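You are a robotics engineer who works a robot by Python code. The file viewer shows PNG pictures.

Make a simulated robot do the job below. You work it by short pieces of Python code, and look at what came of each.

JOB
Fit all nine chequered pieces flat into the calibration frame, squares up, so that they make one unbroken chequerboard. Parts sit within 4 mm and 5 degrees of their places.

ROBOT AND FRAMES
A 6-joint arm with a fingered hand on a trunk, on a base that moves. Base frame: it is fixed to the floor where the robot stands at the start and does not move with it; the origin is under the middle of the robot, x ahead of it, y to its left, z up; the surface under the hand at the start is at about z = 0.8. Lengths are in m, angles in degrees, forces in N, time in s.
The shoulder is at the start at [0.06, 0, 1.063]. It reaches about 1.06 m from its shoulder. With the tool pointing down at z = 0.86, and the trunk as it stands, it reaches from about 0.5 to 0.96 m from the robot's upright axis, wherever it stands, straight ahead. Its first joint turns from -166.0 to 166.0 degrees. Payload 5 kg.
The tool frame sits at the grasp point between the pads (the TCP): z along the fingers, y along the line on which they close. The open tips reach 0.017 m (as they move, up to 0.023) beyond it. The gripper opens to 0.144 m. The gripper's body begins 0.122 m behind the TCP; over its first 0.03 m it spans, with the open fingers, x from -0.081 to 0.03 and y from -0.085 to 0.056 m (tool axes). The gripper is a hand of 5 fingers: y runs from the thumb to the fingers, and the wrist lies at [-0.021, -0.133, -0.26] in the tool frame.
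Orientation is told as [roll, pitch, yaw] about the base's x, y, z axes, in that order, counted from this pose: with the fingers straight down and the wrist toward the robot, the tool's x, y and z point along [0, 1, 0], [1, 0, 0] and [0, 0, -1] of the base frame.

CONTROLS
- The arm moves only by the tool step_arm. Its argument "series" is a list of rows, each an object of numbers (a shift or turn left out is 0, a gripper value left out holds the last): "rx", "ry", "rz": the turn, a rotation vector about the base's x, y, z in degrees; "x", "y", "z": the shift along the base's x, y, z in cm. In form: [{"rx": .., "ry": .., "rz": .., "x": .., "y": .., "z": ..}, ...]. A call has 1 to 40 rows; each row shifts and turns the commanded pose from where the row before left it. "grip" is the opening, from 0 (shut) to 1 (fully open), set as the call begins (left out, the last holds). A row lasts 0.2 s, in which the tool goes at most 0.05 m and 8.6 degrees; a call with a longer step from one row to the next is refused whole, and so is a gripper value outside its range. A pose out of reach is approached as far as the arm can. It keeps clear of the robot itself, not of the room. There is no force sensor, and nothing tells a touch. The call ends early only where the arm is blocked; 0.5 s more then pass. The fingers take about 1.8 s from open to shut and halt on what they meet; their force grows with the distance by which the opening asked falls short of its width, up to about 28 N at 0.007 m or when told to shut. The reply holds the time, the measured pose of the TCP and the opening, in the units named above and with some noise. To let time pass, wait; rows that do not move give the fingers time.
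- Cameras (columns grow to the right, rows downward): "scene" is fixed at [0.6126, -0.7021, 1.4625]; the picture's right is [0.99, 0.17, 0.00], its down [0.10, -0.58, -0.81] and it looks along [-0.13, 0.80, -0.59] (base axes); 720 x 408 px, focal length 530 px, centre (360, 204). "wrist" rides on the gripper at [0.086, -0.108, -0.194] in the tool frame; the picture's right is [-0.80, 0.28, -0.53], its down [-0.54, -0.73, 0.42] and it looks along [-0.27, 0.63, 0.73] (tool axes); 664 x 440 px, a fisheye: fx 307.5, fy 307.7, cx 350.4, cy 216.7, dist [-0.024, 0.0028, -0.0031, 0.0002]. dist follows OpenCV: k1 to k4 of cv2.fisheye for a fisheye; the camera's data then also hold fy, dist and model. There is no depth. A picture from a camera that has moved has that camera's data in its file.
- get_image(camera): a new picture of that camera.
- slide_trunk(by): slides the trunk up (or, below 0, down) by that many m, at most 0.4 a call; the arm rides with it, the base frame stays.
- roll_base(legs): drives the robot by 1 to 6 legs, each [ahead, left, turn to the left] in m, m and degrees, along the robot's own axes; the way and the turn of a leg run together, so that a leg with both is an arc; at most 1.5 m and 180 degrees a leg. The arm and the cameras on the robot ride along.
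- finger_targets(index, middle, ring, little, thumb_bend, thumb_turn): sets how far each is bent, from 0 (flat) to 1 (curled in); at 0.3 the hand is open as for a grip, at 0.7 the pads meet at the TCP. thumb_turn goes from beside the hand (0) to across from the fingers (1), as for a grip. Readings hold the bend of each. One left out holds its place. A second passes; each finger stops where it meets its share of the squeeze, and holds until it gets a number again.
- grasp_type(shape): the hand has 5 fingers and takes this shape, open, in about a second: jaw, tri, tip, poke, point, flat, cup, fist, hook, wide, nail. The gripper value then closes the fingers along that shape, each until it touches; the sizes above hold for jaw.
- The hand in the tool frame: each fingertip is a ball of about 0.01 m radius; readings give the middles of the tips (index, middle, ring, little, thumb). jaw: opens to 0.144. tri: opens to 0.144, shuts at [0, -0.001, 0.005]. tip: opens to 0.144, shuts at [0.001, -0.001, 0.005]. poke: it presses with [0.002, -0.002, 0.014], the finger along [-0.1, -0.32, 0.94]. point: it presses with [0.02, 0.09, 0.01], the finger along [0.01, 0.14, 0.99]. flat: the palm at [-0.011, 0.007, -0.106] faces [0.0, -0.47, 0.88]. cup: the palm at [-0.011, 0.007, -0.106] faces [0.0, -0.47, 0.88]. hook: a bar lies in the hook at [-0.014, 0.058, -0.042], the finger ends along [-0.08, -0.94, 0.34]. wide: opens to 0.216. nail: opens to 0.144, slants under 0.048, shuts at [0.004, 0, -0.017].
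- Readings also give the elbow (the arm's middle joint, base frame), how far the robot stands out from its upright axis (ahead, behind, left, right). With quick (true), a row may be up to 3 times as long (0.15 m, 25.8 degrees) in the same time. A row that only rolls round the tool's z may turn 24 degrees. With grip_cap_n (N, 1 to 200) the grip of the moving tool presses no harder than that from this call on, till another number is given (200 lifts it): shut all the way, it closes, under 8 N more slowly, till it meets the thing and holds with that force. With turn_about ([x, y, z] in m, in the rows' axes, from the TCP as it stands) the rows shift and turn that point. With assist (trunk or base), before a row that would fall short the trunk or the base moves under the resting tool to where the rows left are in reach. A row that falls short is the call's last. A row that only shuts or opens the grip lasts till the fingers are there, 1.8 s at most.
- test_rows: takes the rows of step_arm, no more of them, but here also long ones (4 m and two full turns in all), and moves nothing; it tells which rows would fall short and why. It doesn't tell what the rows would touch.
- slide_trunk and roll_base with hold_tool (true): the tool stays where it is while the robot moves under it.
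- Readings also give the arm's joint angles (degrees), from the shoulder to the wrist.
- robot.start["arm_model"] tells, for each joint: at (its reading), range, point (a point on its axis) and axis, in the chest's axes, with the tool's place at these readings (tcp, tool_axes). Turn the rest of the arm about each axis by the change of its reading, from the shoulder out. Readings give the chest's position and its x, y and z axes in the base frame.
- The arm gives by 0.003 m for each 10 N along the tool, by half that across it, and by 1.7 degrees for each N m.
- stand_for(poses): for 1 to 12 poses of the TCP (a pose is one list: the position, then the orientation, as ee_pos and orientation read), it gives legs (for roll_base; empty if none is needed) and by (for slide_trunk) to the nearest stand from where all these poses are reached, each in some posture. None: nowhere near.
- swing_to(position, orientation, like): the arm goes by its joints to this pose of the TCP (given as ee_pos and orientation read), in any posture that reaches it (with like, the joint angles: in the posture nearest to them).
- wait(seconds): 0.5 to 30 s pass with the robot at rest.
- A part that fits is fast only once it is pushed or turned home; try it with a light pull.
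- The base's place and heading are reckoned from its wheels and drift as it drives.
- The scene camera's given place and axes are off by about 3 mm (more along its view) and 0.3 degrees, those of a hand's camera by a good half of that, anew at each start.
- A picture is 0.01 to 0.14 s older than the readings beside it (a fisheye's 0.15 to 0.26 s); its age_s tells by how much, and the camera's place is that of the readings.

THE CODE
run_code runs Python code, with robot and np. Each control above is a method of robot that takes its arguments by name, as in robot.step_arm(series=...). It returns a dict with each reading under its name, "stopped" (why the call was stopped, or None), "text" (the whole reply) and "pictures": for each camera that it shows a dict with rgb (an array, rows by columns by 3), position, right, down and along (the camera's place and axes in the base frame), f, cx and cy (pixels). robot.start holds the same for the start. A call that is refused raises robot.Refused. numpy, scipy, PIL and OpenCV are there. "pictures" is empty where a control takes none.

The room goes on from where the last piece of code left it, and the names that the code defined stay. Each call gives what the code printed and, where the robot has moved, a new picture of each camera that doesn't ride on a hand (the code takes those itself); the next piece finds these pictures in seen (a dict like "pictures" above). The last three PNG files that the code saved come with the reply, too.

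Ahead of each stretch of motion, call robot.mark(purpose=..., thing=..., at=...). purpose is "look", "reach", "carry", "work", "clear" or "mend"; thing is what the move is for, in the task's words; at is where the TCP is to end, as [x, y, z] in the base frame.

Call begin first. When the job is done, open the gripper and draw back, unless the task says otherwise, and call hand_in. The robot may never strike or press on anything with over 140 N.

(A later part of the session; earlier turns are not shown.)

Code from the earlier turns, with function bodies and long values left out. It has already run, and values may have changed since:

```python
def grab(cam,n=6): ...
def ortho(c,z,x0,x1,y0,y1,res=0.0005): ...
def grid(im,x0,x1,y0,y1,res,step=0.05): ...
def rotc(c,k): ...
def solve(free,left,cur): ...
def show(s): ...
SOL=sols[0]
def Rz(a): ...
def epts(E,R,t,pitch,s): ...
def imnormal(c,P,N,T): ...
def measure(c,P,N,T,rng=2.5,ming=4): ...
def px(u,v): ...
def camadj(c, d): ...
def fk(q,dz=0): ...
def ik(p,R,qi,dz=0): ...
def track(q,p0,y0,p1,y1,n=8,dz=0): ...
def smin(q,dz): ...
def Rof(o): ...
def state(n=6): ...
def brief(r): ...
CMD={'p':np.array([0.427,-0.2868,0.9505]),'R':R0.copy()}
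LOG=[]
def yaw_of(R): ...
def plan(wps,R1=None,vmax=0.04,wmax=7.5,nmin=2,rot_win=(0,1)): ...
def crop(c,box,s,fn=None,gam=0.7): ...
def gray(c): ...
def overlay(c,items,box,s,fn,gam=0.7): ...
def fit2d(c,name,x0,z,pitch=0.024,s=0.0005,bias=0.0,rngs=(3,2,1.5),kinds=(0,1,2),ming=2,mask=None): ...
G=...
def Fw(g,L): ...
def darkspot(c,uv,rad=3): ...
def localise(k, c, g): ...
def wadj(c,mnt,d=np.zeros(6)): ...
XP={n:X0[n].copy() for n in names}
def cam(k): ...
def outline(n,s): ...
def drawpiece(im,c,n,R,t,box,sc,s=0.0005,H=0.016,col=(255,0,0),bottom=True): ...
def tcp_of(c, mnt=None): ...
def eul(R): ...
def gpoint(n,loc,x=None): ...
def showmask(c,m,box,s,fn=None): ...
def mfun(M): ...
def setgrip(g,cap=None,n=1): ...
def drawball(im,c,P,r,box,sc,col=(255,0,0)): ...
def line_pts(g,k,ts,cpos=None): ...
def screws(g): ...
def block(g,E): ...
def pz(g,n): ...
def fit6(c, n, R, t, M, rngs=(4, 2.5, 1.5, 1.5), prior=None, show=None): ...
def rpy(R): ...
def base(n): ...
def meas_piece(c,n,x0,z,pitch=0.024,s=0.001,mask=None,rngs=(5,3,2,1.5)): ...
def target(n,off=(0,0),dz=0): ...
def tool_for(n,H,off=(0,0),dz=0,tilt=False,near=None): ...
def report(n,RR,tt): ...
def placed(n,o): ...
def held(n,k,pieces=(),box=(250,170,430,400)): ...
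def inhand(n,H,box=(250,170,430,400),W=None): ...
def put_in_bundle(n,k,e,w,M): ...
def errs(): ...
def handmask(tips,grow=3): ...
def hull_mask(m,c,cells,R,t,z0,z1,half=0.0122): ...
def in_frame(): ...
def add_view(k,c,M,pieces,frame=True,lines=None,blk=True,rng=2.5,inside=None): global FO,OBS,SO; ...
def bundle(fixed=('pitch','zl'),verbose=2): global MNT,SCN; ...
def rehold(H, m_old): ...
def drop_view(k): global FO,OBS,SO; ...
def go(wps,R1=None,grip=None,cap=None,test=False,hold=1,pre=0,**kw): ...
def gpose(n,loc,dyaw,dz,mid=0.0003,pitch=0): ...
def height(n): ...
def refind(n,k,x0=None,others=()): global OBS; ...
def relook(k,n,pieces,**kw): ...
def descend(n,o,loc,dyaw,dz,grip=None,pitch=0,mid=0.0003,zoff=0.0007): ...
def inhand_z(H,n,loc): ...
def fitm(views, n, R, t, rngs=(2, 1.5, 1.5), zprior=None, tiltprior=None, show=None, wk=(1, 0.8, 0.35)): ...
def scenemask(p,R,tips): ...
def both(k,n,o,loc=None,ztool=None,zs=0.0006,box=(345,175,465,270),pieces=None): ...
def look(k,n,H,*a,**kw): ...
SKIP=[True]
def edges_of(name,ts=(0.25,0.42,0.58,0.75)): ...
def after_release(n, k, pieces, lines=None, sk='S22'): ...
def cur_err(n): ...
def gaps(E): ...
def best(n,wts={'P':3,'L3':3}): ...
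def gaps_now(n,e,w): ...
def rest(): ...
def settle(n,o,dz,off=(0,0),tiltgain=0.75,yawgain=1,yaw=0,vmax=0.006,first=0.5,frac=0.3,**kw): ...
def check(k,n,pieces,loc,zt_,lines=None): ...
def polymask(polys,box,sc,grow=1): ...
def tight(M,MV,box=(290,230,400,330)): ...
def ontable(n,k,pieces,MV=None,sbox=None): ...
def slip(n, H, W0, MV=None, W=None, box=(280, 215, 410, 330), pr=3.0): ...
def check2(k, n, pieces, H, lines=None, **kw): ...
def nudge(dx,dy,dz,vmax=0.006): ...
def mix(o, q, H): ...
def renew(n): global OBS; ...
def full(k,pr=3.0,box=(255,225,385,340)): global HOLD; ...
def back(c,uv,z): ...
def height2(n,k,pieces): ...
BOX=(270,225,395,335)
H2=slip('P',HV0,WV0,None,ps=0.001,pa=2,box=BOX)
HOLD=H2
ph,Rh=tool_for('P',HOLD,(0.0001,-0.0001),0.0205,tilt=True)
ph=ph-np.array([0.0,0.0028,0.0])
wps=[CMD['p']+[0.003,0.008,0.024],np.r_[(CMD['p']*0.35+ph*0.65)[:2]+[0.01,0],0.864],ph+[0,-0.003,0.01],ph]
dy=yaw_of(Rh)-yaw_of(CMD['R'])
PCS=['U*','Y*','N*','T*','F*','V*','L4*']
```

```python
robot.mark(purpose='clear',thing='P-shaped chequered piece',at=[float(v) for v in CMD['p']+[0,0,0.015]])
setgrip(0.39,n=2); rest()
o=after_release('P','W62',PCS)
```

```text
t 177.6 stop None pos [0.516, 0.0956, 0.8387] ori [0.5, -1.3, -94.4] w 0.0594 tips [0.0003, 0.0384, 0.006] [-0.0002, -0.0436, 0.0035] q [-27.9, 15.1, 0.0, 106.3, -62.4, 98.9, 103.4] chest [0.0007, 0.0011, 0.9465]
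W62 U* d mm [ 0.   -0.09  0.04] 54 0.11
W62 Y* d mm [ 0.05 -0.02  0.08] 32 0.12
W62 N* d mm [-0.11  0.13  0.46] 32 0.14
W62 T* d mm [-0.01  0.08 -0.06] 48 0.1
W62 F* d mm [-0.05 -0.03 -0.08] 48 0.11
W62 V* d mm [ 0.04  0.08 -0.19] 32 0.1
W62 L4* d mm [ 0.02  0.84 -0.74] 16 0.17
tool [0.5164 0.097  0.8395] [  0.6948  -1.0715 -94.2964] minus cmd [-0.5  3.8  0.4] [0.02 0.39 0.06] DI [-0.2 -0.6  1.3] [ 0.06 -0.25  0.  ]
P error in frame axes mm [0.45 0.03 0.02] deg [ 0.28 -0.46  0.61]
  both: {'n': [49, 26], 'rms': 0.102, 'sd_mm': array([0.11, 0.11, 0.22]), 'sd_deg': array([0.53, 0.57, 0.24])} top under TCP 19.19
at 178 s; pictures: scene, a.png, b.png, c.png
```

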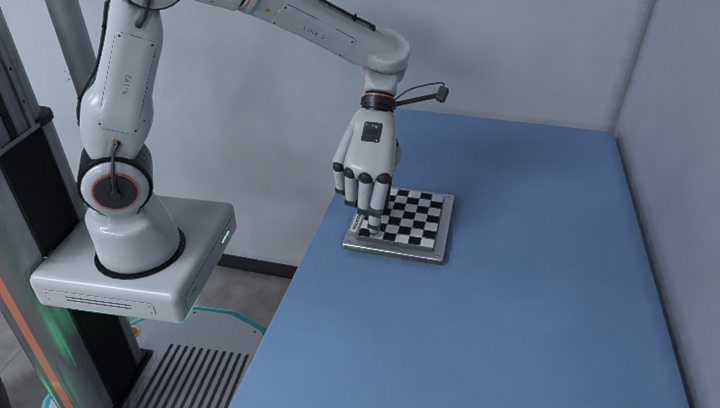

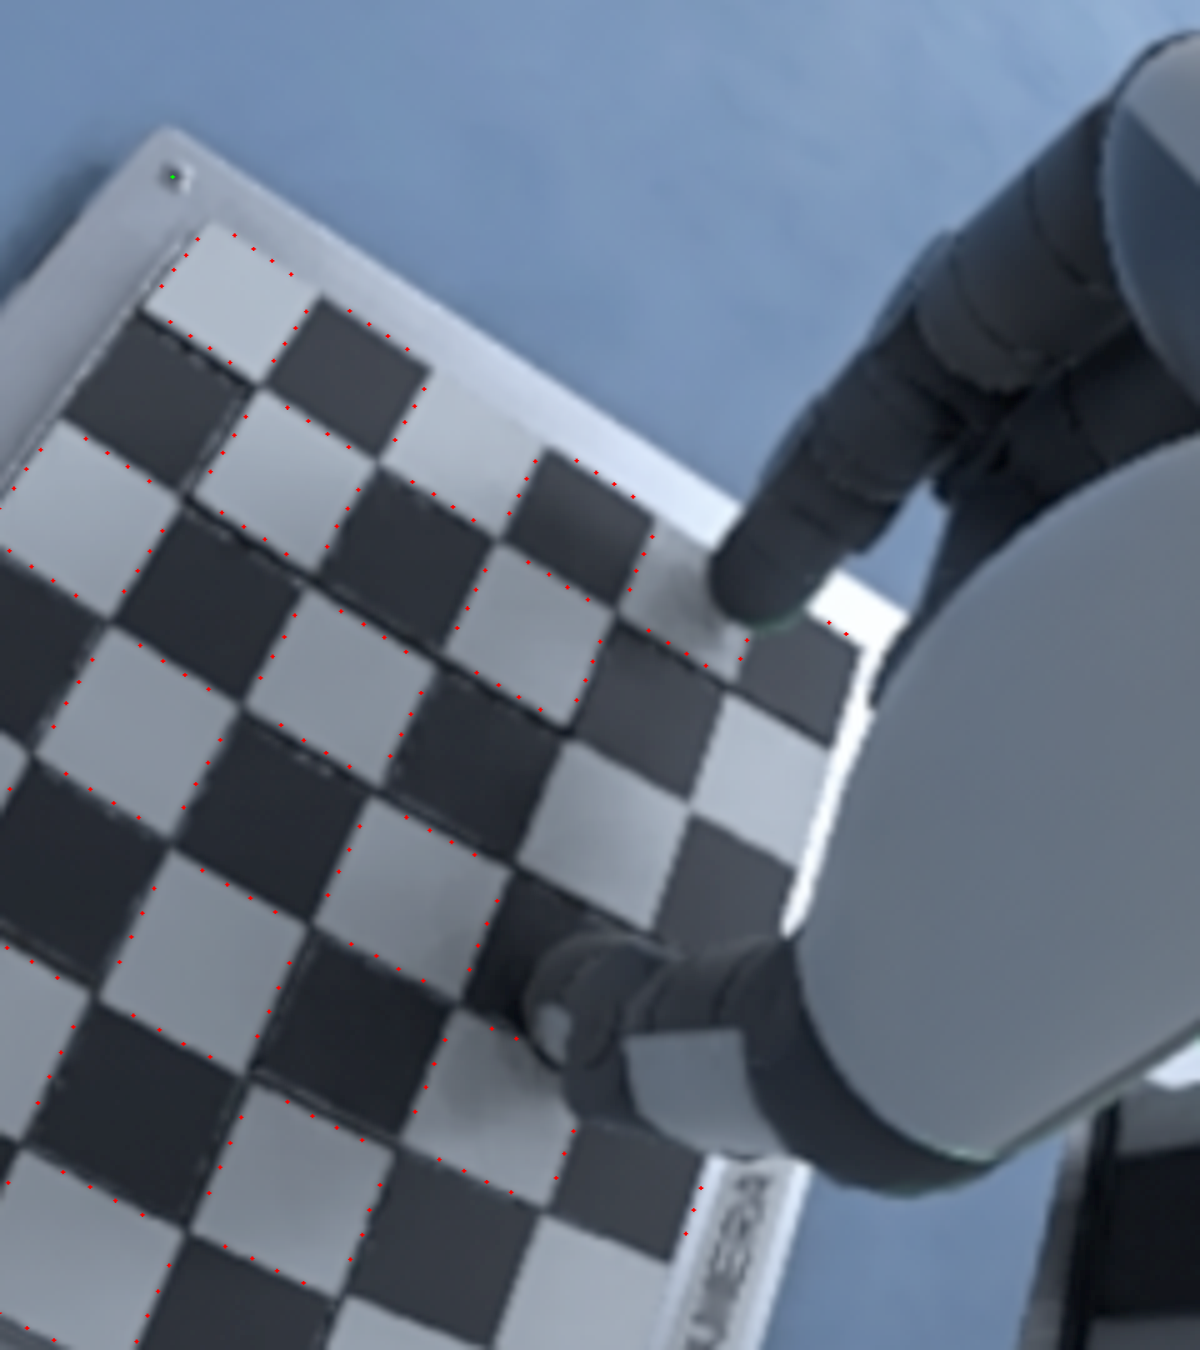

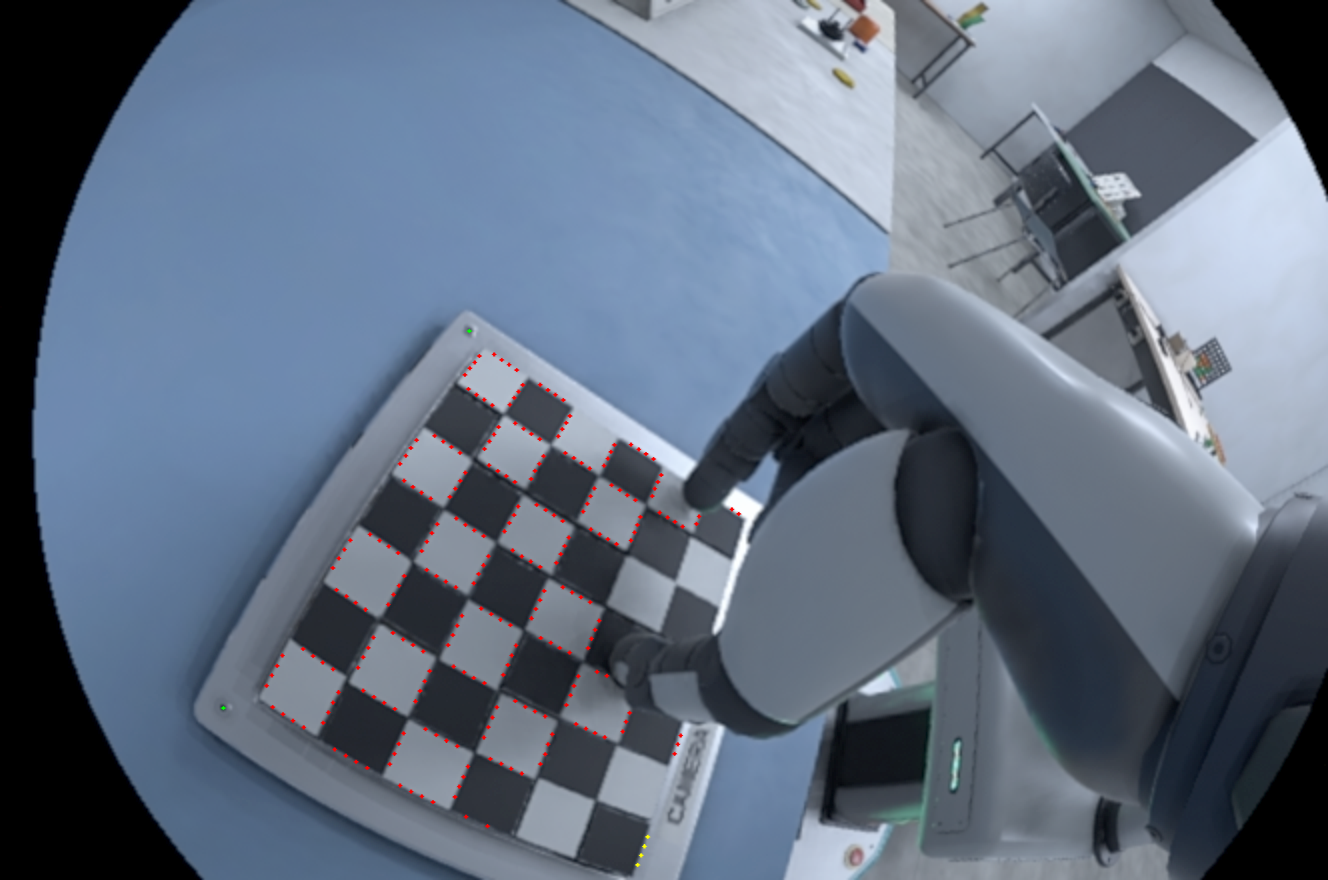

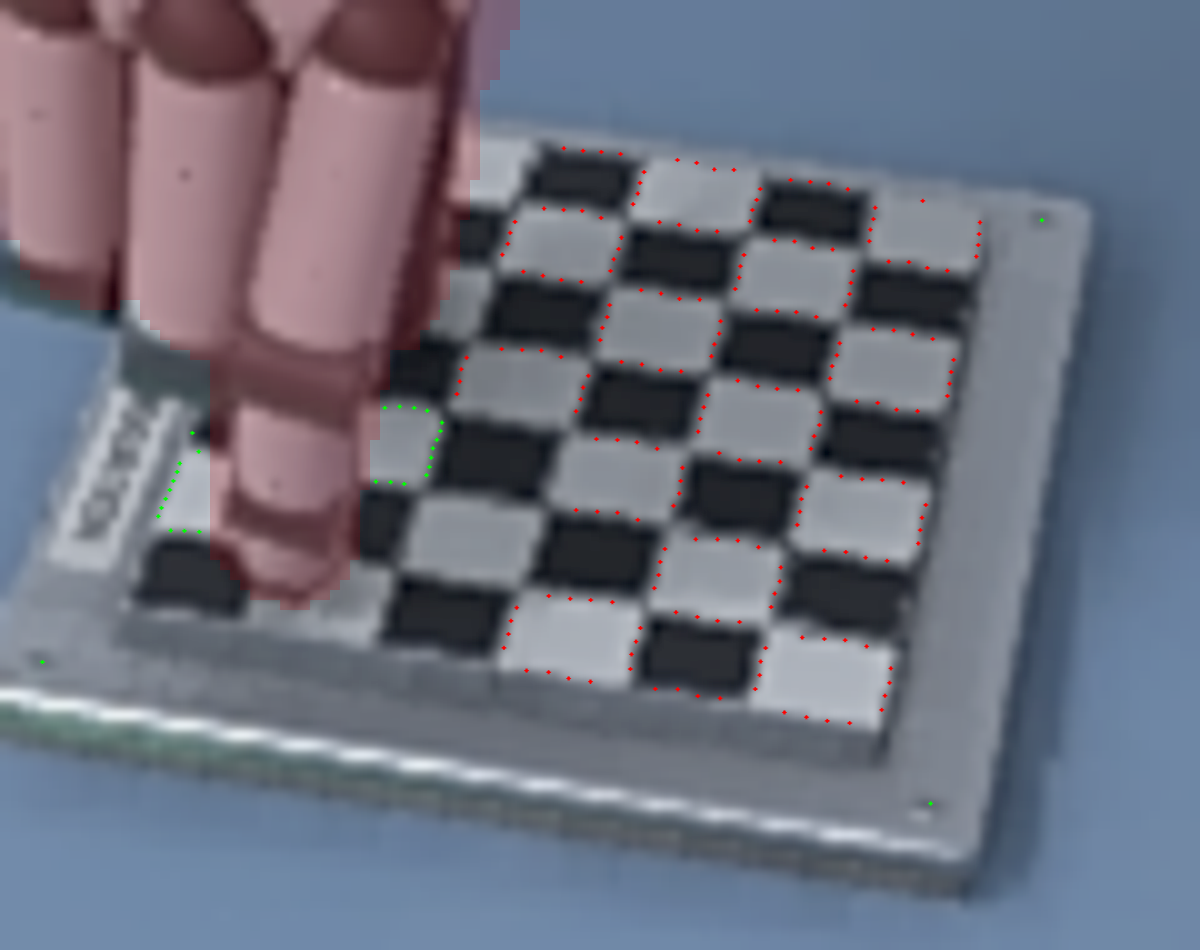

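```python
put_in_bundle('P','W62',o['e'],o['w'],o['M'])
p1=CMD['p']+[0,0,0.02]; pe=np.array([0.46,0.13,0.98])
robot.mark(purpose='clear',thing='finished chequerboard',at=[float(v) for v in pe])
go([p1,p1+[-0.005,0.003,0.05],pe],CMD['R'],test=True)
go([p1],CMD['R'],vmax=0.012,hold=0)
go([p1+[-0.005,0.003,0.05],pe],CMD['R'],grip=1.0,hold=1); rest()
ALL=[n+'*' for n in SOL]
o=look('W63',None,None,ALL,dob=False,lines=[],blk=False,box=(130,200,370,420))
S=grab('scene',24); Ms=scenemask(o['p'],o['R'],LOG[-1]['fingertips'])
its=add_view('S22',S,Ms,ALL,lines=[],rng=1.5); bundle(verbose=0)
for n in SOL:
    x=XP[n+'*']; RR,tt,info=fitm([(cam('W63'),o['M'],G['bW'],1),(cam('S22'),Ms,G['bS'],1)],n,Rz(x[2]),np.r_[x[:2],G['zb']]); report(n,RR,tt); print('    ',info)
overlay(S,[],(335,170,465,275),9,'c.png');
```

```text
6 every row is in reach
t 179.0 stop None pos [0.5146, 0.0946, 0.8585] ori [0.6, -1.4, -94.4] w 0.0561 tips [0.0003, 0.0384, 0.006] [-0.0007, -0.0404, 0.0048] q [-28.1, 13.8, 0.0, 105.3, -63.6, 101.9, 100.9] chest [0.0008, 0.0012, 0.9464]
   cmd [0.5169 0.0932 0.859 ] yaw -94.36 meas-cmd mm [-2.3  1.4 -0.5] rows 2
t 180.7 stop None pos [0.4571, 0.1334, 0.9799] ori [0.6, -1.4, -94.4] w 0.1342 tips [0.0001, 0.0789, 0.0047] [-0.0009, -0.0832, 0.0027] q [-35.4, 3.8, 0.0, 99.9, -74.0, 126.2, 86.0] chest [0.0005, 0.0012, 0.9464]
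   cmd [0.46 0.13 0.98] yaw -94.36 meas-cmd mm [-2.9  3.4 -0.1] rows 6
W63 N* d mm [-0.13  0.12  0.64] 40 0.13
W63 P* d mm [-0.04 -0.06  0.06] 32 0.1
W63 L4* d mm [ 0.13  0.67 -0.63] 32 0.13
W63 L3* d mm [0.   0.01 0.  ] 32 0.08
W63 V* d mm [-0.01 -0.14 -0.11] 32 0.08
W63 U* d mm [-0.01 -0.05 -0.03] 53 0.15
W63 T* d mm [0.   0.06 0.08] 52 0.14
W63 F* d mm [0.01 0.08 0.03] 52 0.1
W63 Y* d mm [ 0.09 -0.02  0.13] 40 0.14
tool [0.4571 0.1334 0.9805] [  0.4907  -1.3291 -94.3119] minus cmd [-2.9  3.4  0.5] [-0.18  0.13  0.05] DI [-0.6 -1.1  1.2] [ 0.13  0.01 -0.04]
S22 N* d mm [-0.11  0.06  0.48] 44 0.13
S22 P* d mm [-0.3  -0.18  0.32] 32 0.11
S22 L4* d mm [ 0.06  0.48 -0.84] 32 0.12
S22 L3* d mm [ 0.12 -0.23  0.26] 32 0.13
S22 V* d mm [-0.13 -0.19 -0.36] 32 0.11
S22 U* d mm [-0.03 -0.5  -0.  ] 56 0.12
S22 T* d mm [-0.12  0.11 -0.27] 52 0.12
S22 F* d mm [0.08 0.19 0.23] 48 0.13
S22 Y* d mm [-0.02 -0.14  0.2 ] 32 0.11
N error in frame axes mm [ 0.73 -0.87 -0.05] deg [-0.05 -0.14  0.04]
     {'n': [71, 77], 'rms': 0.09, 'sd_mm': array([0.07, 0.1 , 0.15]), 'sd_deg': array([0.66, 0.61, 0.23])}
P error in frame axes mm [ 0.44 -0.03  0.08] deg [ 0.28 -0.59  0.69]
     {'n': [56, 56], 'rms': 0.113, 'sd_mm': array([0.07, 0.09, 0.17]), 'sd_deg': array([0.68, 0.69, 0.24])}
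L4 error in frame axes mm [ 0.61  0.48 -0.09] deg [ 0.05 -0.59 -0.27]
     {'n': [56, 59], 'rms': 0.115, 'sd_mm': array([0.08, 0.09, 0.19]), 'sd_deg': array([0.81, 0.83, 0.25])}
L3 error in frame axes mm [ 0.5  -0.06 -0.07] deg [-0.13 -0.23  0.44]
     {'n': [56, 56], 'rms': 0.097, 'sd_mm': array([0.08, 0.08, 0.22]), 'sd_deg': array([0.91, 0.95, 0.24])}
V error in frame axes mm [0.83 0.8  0.03] deg [0.23 0.21 0.74]
     {'n': [56, 56], 'rms': 0.092, 'sd_mm': array([0.07, 0.08, 0.17]), 'sd_deg': array([0.74, 0.83, 0.23])}
U error in frame axes mm [ 0.17  0.83 -0.15] deg [ 0.15 -0.11 -0.  ]
     {'n': [96, 98], 'rms': 0.085, 'sd_mm': array([0.06, 0.07, 0.15]), 'sd_deg': array([0.52, 0.38, 0.14])}
T error in frame axes mm [ 0.16 -0.79 -0.01] deg [0.05 0.02 0.07]
     {'n': [91, 91], 'rms': 0.106, 'sd_mm': array([0.06, 0.08, 0.12]), 'sd_deg': array([0.43, 0.34, 0.19])}
F error in frame axes mm [0.37 0.5  0.  ] deg [ 0.25 -0.17  0.04]
     {'n': [91, 86], 'rms': 0.1, 'sd_mm': array([0.06, 0.07, 0.13]), 'sd_deg': array([0.45, 0.34, 0.17])}
Y error in frame axes mm [ 0.15 -0.12 -0.04] deg [-0.18 -0.88 -0.03]
     {'n': [70, 60], 'rms': 0.115, 'sd_mm': array([0.08, 0.08, 0.19]), 'sd_deg': array([0.37, 1.21, 0.17])}
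at 205 s; pictures: scene, a.png, b.png, c.png
```

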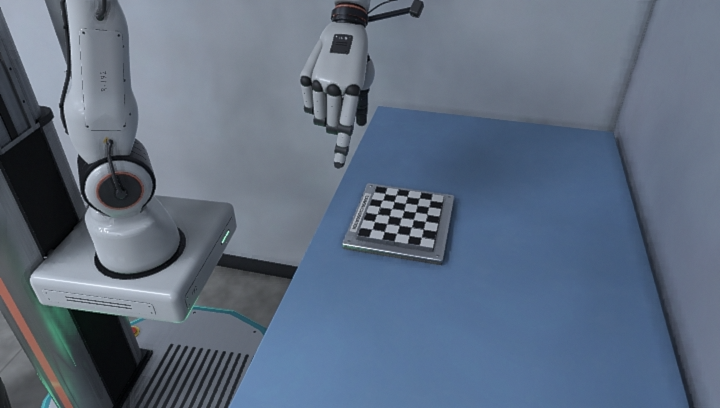

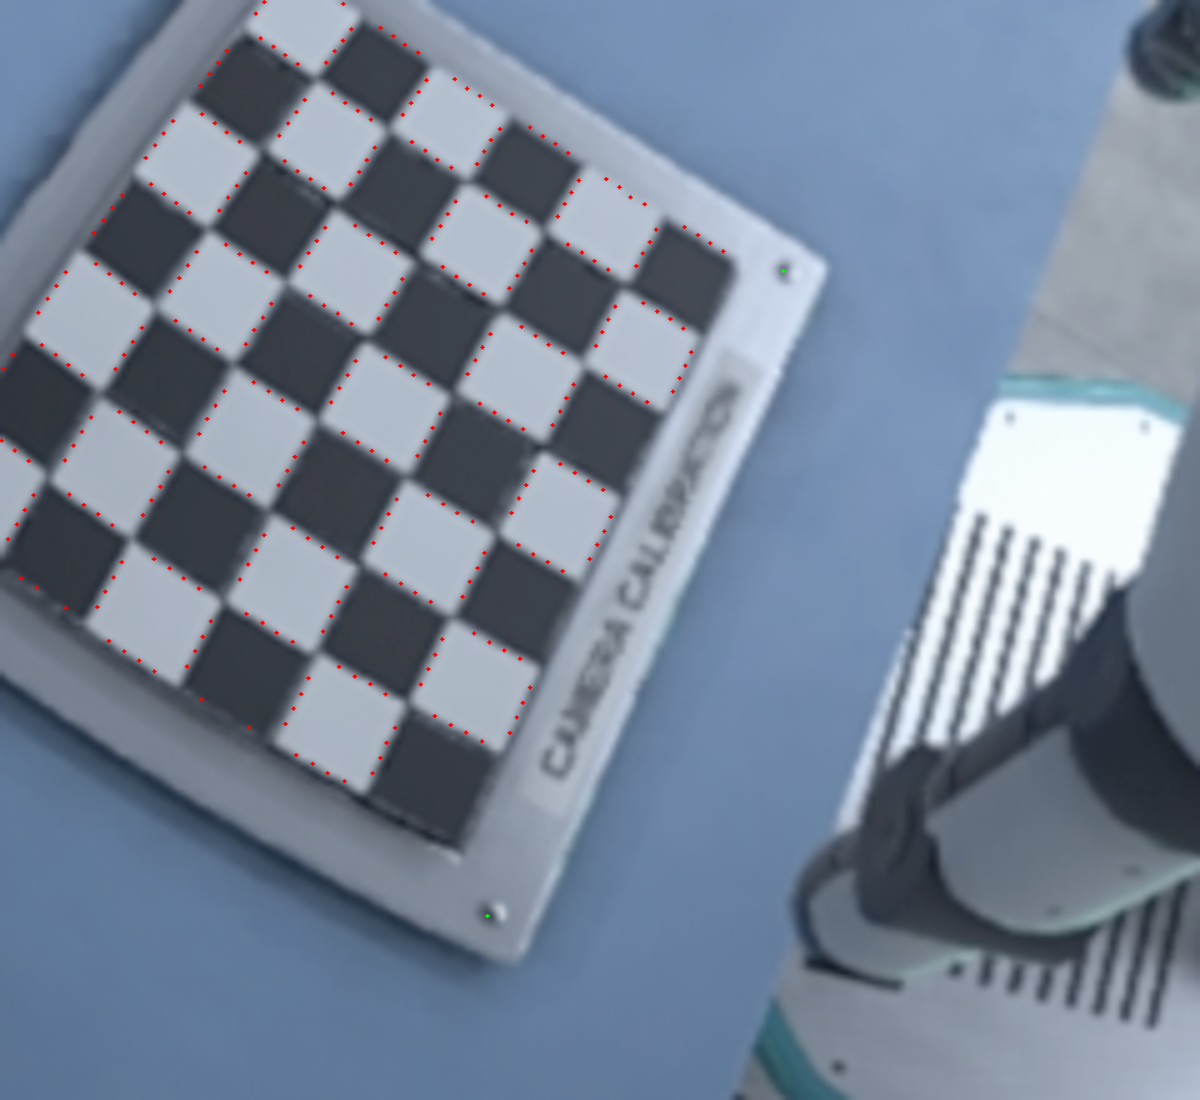

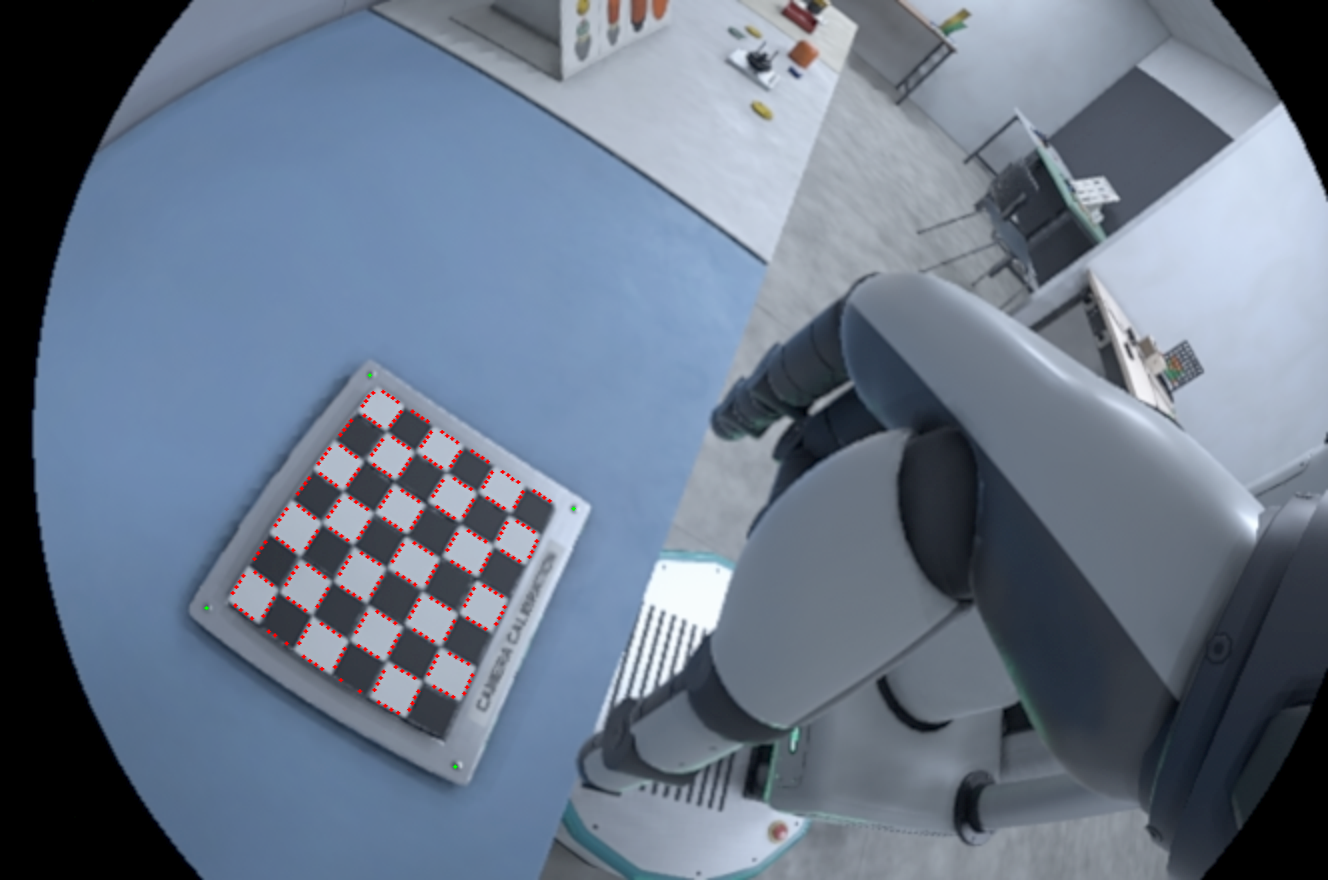

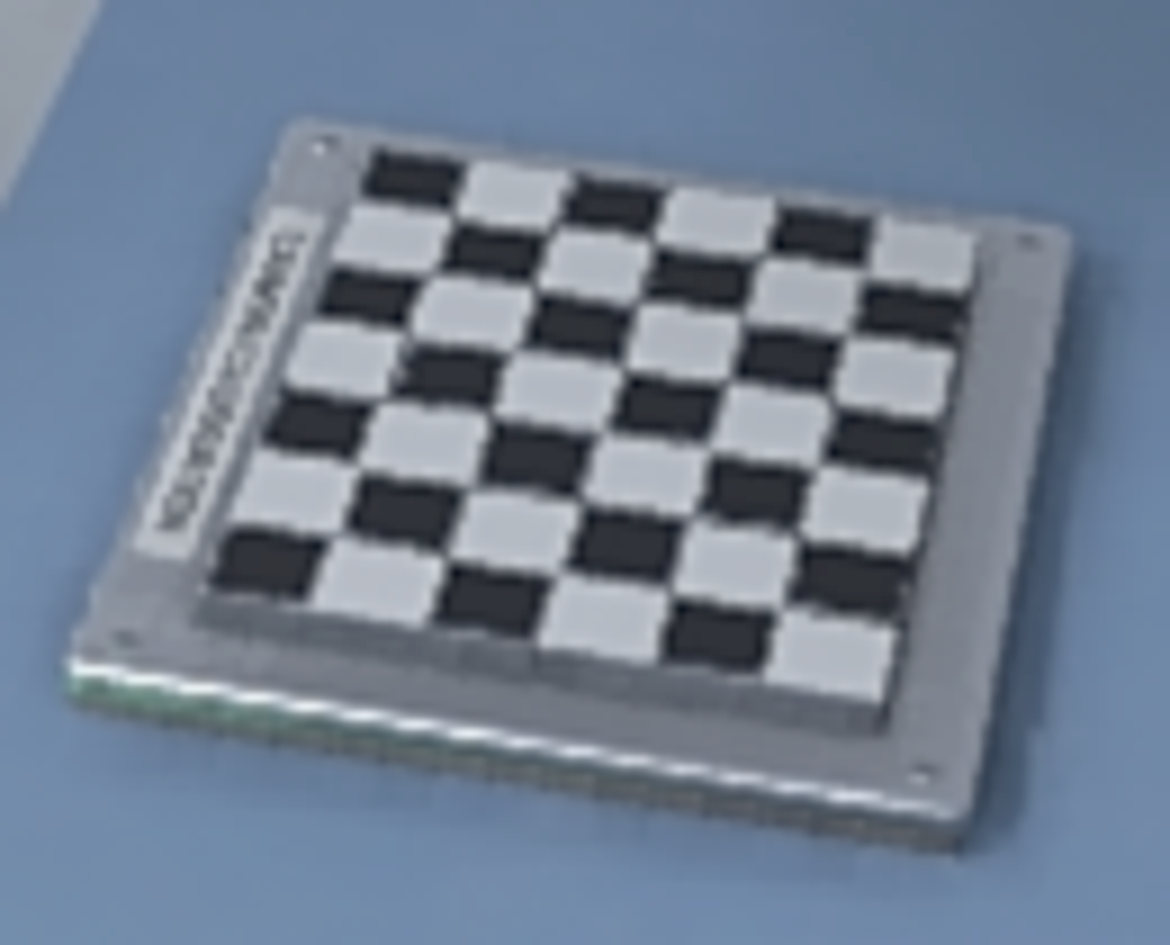

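Request:
hand_in()

```text
Handed in.
```

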